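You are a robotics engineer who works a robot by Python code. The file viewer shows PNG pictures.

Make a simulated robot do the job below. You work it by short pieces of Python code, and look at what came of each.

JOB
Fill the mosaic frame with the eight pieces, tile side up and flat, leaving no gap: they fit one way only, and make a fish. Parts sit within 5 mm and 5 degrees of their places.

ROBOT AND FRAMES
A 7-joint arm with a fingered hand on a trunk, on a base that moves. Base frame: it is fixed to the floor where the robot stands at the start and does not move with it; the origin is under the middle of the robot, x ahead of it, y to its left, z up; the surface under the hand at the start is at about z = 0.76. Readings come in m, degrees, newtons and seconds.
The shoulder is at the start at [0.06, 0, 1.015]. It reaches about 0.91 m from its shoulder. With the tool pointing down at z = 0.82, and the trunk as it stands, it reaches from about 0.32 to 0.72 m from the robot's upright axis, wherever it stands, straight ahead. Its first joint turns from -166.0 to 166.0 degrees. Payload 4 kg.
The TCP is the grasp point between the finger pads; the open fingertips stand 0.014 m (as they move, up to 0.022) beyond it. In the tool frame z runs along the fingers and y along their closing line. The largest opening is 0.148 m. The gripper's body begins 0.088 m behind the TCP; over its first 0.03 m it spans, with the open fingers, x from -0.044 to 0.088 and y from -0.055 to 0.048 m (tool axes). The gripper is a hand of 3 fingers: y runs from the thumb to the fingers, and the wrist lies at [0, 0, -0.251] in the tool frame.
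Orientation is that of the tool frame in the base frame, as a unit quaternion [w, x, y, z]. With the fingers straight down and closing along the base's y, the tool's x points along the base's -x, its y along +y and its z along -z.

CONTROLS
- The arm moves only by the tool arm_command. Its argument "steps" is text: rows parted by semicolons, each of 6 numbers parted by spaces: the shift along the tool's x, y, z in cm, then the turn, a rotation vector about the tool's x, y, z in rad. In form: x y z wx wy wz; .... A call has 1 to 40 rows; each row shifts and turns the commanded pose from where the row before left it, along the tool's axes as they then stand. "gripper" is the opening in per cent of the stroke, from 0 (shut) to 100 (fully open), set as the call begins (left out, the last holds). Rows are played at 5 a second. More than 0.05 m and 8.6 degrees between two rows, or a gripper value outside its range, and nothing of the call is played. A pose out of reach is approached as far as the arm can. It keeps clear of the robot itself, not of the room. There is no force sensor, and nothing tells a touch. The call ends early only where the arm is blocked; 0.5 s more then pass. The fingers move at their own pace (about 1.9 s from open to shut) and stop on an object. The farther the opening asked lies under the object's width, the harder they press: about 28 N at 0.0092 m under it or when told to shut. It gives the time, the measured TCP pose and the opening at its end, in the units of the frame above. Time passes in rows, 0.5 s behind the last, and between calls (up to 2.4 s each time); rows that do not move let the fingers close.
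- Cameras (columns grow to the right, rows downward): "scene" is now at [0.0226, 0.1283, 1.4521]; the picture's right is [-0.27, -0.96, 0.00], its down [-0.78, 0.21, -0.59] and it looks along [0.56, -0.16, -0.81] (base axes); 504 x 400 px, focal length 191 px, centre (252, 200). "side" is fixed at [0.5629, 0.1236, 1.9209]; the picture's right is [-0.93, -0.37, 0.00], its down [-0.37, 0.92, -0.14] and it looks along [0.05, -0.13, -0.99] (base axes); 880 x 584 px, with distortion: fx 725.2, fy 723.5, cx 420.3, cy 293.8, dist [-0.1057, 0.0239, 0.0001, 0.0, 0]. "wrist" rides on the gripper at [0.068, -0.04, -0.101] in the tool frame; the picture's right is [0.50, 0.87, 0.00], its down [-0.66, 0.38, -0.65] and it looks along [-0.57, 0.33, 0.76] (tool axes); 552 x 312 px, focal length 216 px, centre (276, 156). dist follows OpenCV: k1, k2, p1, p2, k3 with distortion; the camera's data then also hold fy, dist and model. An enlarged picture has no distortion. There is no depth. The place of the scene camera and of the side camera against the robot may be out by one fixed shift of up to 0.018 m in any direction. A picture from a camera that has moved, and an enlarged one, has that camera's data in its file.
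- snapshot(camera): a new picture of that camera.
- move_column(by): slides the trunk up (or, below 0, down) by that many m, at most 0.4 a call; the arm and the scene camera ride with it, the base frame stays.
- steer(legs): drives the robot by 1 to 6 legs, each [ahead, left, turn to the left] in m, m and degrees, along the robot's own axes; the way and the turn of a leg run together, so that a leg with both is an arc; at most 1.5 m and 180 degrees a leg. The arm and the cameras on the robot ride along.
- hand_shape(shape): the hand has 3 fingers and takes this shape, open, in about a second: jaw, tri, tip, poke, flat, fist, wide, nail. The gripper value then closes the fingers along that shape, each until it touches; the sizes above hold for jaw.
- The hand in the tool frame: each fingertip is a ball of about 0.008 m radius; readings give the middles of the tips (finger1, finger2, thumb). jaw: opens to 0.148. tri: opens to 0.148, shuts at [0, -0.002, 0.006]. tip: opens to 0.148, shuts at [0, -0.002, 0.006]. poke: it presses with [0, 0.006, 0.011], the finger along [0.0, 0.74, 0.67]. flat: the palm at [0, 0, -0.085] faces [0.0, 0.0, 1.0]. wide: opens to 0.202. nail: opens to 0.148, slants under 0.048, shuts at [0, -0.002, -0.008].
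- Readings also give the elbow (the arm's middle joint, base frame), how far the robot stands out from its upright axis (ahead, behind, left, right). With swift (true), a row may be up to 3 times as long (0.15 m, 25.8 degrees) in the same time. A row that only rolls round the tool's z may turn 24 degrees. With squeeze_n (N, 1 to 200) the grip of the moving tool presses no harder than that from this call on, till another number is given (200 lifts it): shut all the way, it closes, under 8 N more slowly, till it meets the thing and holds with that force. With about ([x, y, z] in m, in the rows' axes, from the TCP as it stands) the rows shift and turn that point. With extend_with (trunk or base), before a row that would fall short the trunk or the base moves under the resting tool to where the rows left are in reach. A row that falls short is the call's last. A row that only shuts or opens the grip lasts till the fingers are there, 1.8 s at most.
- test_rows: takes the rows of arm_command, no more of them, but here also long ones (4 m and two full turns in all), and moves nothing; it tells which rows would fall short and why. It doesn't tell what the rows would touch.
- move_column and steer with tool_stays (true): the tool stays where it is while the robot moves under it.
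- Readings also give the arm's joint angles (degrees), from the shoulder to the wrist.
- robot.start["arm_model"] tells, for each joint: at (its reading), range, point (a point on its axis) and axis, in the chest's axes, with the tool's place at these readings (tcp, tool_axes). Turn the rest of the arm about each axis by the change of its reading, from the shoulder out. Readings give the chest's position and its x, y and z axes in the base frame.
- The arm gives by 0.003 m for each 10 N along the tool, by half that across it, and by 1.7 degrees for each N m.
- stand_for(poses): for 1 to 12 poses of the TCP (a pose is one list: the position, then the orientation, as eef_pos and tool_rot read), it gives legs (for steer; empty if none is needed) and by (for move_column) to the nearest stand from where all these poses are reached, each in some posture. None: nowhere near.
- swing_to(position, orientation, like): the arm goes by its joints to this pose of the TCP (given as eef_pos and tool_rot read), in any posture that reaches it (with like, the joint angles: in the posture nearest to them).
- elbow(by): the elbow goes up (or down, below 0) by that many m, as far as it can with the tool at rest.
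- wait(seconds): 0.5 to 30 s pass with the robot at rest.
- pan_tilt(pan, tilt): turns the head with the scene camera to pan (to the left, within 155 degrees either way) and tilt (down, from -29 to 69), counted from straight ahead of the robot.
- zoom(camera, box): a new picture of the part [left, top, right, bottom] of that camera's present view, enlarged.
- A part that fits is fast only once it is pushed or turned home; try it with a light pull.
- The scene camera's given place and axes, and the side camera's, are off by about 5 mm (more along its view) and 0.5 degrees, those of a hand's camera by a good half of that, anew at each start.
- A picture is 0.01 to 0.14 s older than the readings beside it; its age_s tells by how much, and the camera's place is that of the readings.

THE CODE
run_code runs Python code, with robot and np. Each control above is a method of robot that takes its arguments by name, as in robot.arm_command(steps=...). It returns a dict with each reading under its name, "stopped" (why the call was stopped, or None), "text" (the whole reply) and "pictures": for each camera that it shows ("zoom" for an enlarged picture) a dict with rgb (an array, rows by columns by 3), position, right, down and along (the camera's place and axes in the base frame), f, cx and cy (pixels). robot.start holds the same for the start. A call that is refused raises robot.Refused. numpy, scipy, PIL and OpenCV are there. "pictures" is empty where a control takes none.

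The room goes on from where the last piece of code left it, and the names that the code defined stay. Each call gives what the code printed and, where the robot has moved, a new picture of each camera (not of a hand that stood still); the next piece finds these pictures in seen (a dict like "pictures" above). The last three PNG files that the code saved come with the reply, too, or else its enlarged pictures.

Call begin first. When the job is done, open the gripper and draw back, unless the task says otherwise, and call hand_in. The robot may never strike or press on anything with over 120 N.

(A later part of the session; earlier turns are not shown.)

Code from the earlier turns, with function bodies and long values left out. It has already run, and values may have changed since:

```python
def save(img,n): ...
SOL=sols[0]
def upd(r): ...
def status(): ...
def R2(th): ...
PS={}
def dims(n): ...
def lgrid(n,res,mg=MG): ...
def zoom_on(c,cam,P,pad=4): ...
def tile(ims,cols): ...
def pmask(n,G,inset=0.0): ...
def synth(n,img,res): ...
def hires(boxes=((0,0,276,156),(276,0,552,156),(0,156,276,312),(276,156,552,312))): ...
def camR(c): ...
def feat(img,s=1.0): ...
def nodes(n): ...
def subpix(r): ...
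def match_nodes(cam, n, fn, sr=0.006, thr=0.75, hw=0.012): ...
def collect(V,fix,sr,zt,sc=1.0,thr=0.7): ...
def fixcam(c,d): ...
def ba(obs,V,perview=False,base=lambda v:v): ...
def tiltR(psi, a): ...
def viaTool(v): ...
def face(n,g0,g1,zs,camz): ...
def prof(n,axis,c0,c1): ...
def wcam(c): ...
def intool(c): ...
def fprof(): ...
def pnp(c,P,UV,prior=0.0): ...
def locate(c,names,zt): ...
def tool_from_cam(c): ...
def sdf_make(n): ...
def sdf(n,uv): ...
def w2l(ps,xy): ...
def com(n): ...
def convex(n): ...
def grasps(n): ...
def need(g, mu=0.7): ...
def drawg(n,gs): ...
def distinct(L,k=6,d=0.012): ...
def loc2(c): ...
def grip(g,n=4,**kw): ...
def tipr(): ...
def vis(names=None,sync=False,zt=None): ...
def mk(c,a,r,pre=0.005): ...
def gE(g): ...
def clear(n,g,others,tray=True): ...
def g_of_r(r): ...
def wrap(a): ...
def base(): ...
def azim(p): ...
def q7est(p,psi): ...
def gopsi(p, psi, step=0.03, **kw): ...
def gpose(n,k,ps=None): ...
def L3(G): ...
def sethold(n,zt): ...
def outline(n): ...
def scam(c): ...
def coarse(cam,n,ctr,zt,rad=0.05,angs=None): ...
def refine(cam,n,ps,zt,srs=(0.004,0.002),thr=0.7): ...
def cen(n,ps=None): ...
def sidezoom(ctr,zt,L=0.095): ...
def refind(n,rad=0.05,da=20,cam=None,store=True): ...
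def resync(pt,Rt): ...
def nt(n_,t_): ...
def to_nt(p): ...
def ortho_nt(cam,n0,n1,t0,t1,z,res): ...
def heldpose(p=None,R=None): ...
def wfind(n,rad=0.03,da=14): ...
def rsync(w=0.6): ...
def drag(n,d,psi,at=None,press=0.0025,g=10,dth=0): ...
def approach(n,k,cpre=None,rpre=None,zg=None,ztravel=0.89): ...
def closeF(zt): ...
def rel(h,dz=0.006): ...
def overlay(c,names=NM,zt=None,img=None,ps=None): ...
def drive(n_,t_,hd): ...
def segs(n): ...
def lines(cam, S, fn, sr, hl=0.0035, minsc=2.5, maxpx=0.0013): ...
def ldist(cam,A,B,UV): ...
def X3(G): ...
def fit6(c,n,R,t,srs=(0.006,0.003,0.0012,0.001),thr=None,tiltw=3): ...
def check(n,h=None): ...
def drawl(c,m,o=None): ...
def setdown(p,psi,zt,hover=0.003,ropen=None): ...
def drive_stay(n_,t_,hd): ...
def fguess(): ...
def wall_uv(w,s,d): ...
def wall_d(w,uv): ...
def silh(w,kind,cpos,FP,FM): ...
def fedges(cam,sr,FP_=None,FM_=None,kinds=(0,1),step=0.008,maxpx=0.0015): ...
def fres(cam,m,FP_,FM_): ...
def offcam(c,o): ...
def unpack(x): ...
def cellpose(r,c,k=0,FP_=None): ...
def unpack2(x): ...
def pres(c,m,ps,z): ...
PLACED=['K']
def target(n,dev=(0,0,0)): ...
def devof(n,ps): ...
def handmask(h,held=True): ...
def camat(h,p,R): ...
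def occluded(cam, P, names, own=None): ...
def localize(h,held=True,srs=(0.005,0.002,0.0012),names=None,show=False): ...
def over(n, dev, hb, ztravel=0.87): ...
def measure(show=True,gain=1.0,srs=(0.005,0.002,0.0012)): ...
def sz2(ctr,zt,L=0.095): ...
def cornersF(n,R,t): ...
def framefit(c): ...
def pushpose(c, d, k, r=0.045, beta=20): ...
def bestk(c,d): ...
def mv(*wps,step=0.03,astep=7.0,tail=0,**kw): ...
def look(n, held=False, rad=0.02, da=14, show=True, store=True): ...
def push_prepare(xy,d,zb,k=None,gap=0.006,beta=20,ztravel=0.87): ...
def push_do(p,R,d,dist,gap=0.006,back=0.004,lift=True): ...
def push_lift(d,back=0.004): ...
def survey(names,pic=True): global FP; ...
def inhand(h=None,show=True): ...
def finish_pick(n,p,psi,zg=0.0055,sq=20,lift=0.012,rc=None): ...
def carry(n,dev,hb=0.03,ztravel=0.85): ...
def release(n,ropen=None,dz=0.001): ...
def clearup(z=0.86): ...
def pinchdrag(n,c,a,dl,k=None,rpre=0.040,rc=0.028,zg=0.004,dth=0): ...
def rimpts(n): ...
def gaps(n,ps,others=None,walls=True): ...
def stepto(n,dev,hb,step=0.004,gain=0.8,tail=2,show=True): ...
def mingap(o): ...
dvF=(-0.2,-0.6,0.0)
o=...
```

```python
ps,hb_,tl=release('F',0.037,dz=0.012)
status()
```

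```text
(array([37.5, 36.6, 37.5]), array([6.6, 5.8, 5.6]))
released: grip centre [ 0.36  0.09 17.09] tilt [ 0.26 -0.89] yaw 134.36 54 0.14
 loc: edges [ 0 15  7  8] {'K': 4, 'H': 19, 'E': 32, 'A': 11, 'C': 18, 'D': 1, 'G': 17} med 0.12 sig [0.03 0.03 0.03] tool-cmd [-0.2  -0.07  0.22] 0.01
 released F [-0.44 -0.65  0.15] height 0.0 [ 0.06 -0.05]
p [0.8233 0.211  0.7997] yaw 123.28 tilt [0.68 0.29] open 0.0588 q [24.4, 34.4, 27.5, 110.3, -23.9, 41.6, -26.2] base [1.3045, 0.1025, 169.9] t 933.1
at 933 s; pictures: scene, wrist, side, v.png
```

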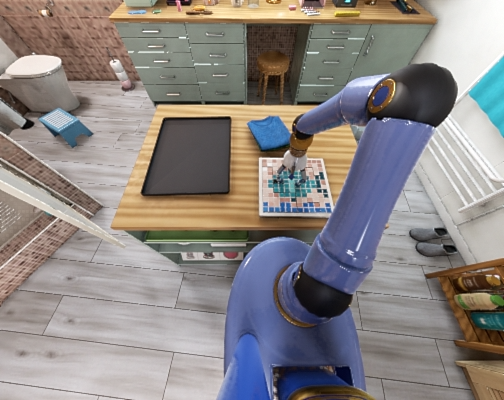

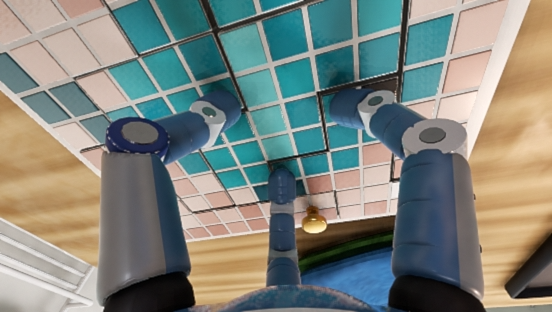

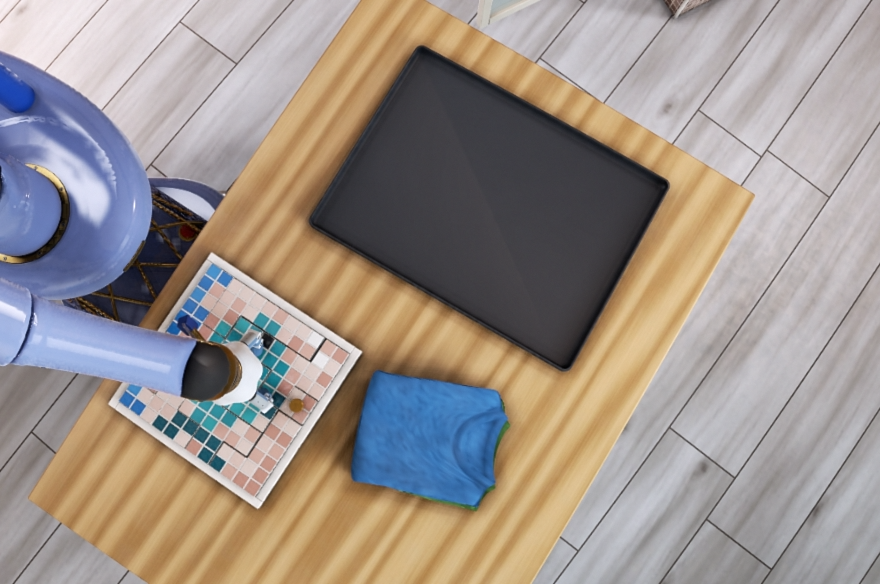

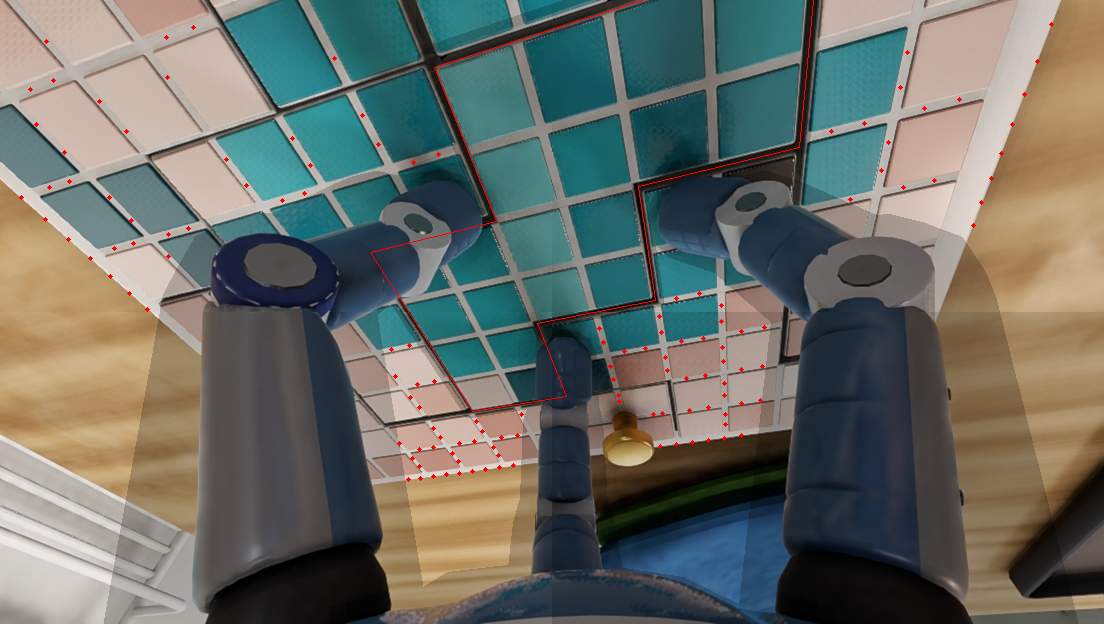

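```python
clearup(0.87); PLACED.append('F')
gopsi(np.r_[nt(0.88,0.0),0.95],90); rsync(); grip(100,6)
upd(robot.wait(seconds=3))
survey(['H','E','A','B','C','D','G','F'])
print('K',devof('K',PS['K']).round(2) if 'K' in SOL else PS['K'])
status()
```

```text
frame moved [-0.1  -0.06] -0.003 134
H dev [-0.53 -1.05 -0.38] | free fit z 782.6 tilt [-0.1 -0.1] 36
E dev [0.24 0.84 0.04] | free fit z 783.2 tilt [ 0.3 -0.2] 45
A dev [ 0.67 -2.16 -0.02] | free fit z 783.4 tilt [0.1 0.4] 42
B dev [ 0.93 -1.2  -0.02] | free fit z 782.9 tilt [-0.3  0.1] 44
C dev [-1.05  0.52 -0.12] | free fit z 783.5 tilt [-0.4  0.3] 40
D dev [-0.95 -1.26 -0.  ] | free fit z 780.7 tilt [ 0.2 -0.2] 28
G dev [-0.98 -1.39  0.4 ] | free fit z 782.2 tilt [ 0.3 -0.1] 52
F dev [-0.5  -0.57  0.11] | free fit z 782.5 tilt [-0.2 -0.2] 56
K [ 0.75815838  0.24130902 -0.1955574 ]
p [ 0.8707 -0.1457  0.9493] yaw 90.16 tilt [-0.16 -0.  ] open 0.1482 q [-17.3, 23.9, 35.6, 96.9, -15.4, 64.0, 47.0] base [1.3045, 0.1025, 169.9] t 943.1
at 943 s; pictures: scene, wrist, side, o.png
```

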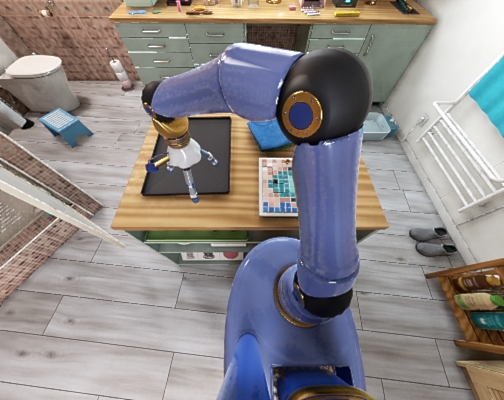

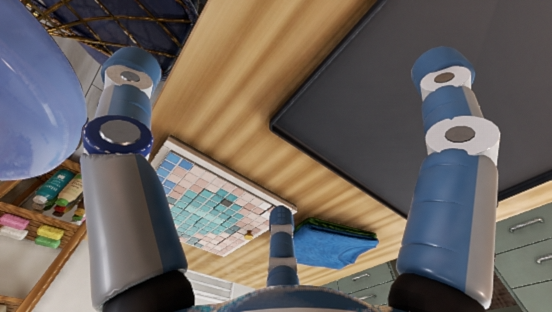

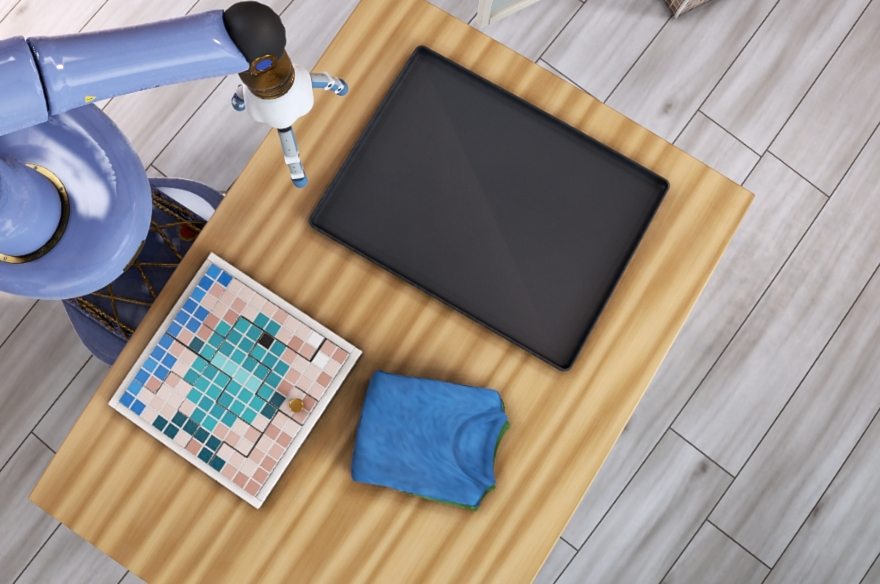

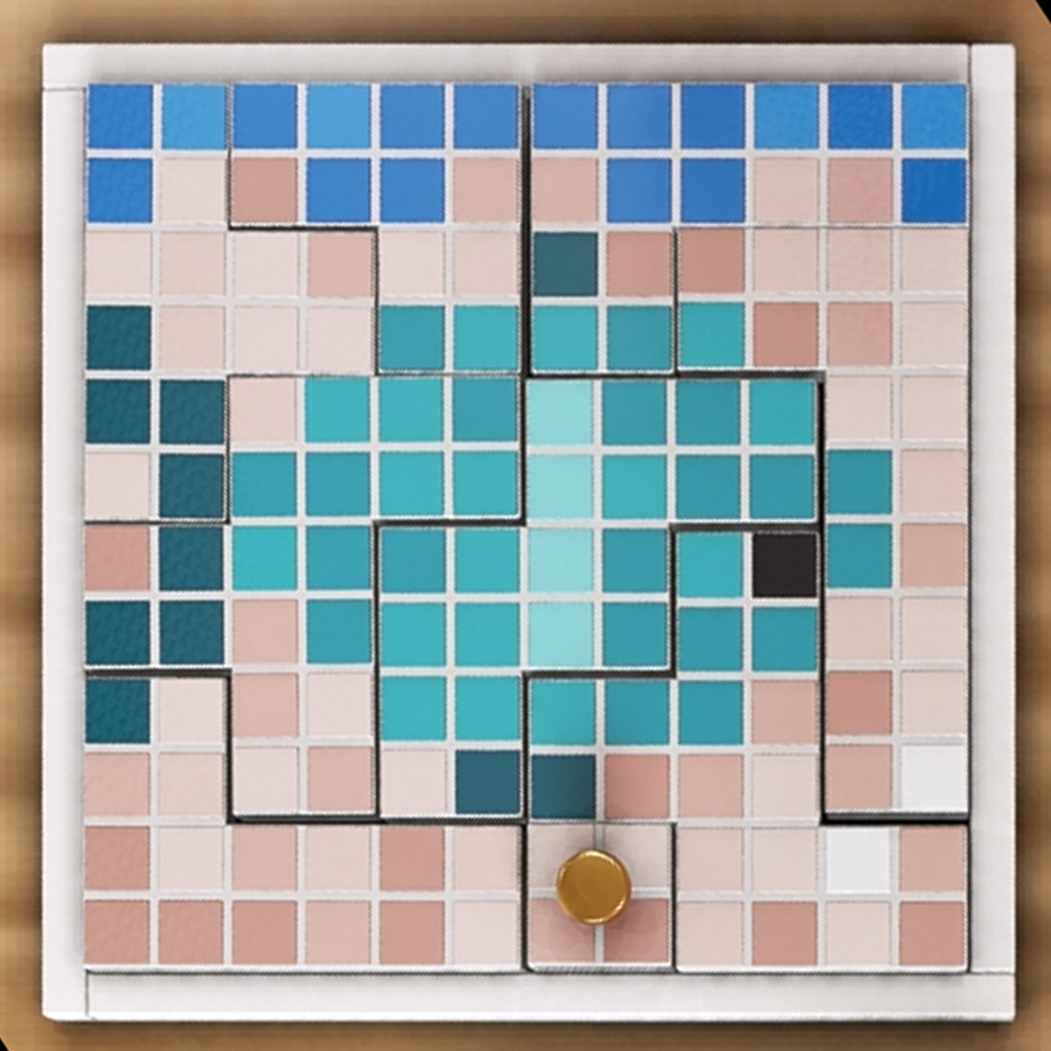

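```python
a=np.array(robot.start['pictures']['side']['rgb']); b=np.array(seen['side']['rgb'])
d=np.abs(a.astype(int)-b.astype(int)).max(2).clip(0,80)*3
save(np.concatenate([a,np.repeat(d[...,None],3,2).astype(np.uint8)],1),'v.png')
```

```text
at 943 s; pictures: v.png
```

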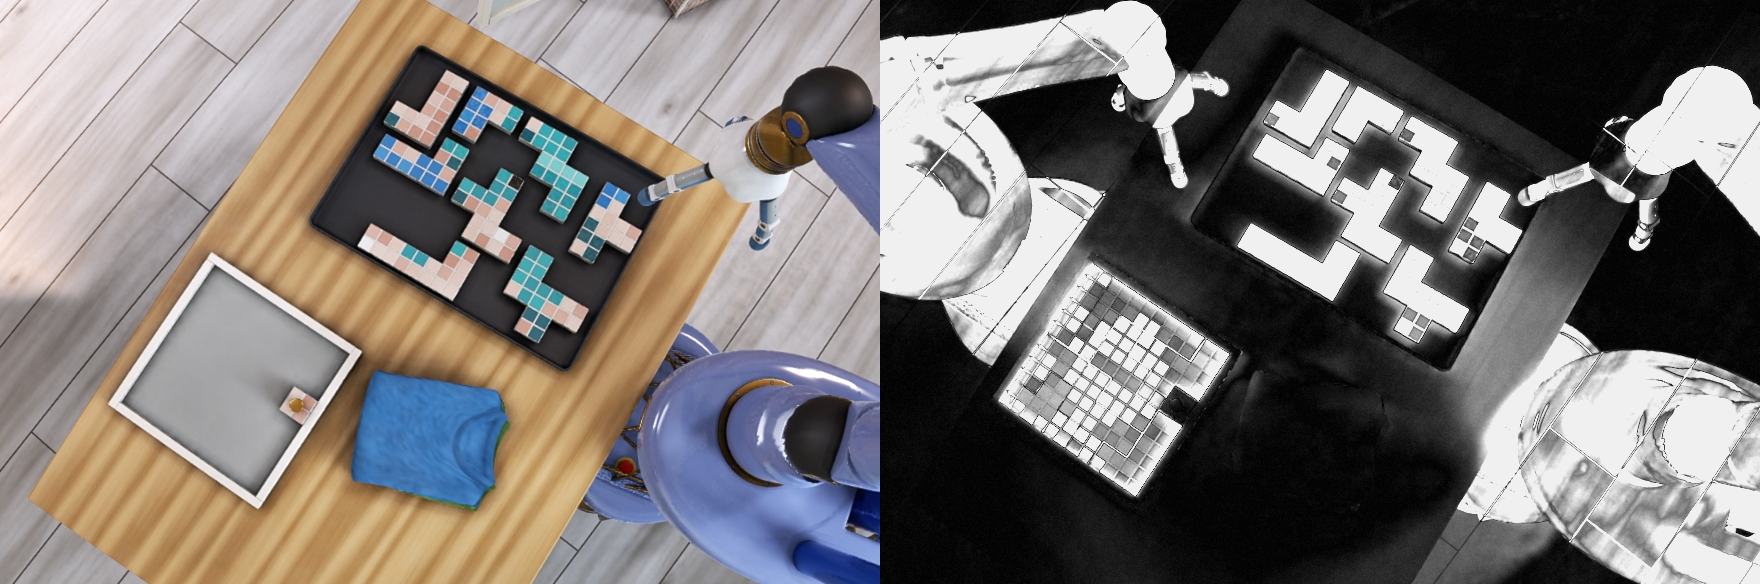

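Request:
hand_in()

```text
Handed in.
```

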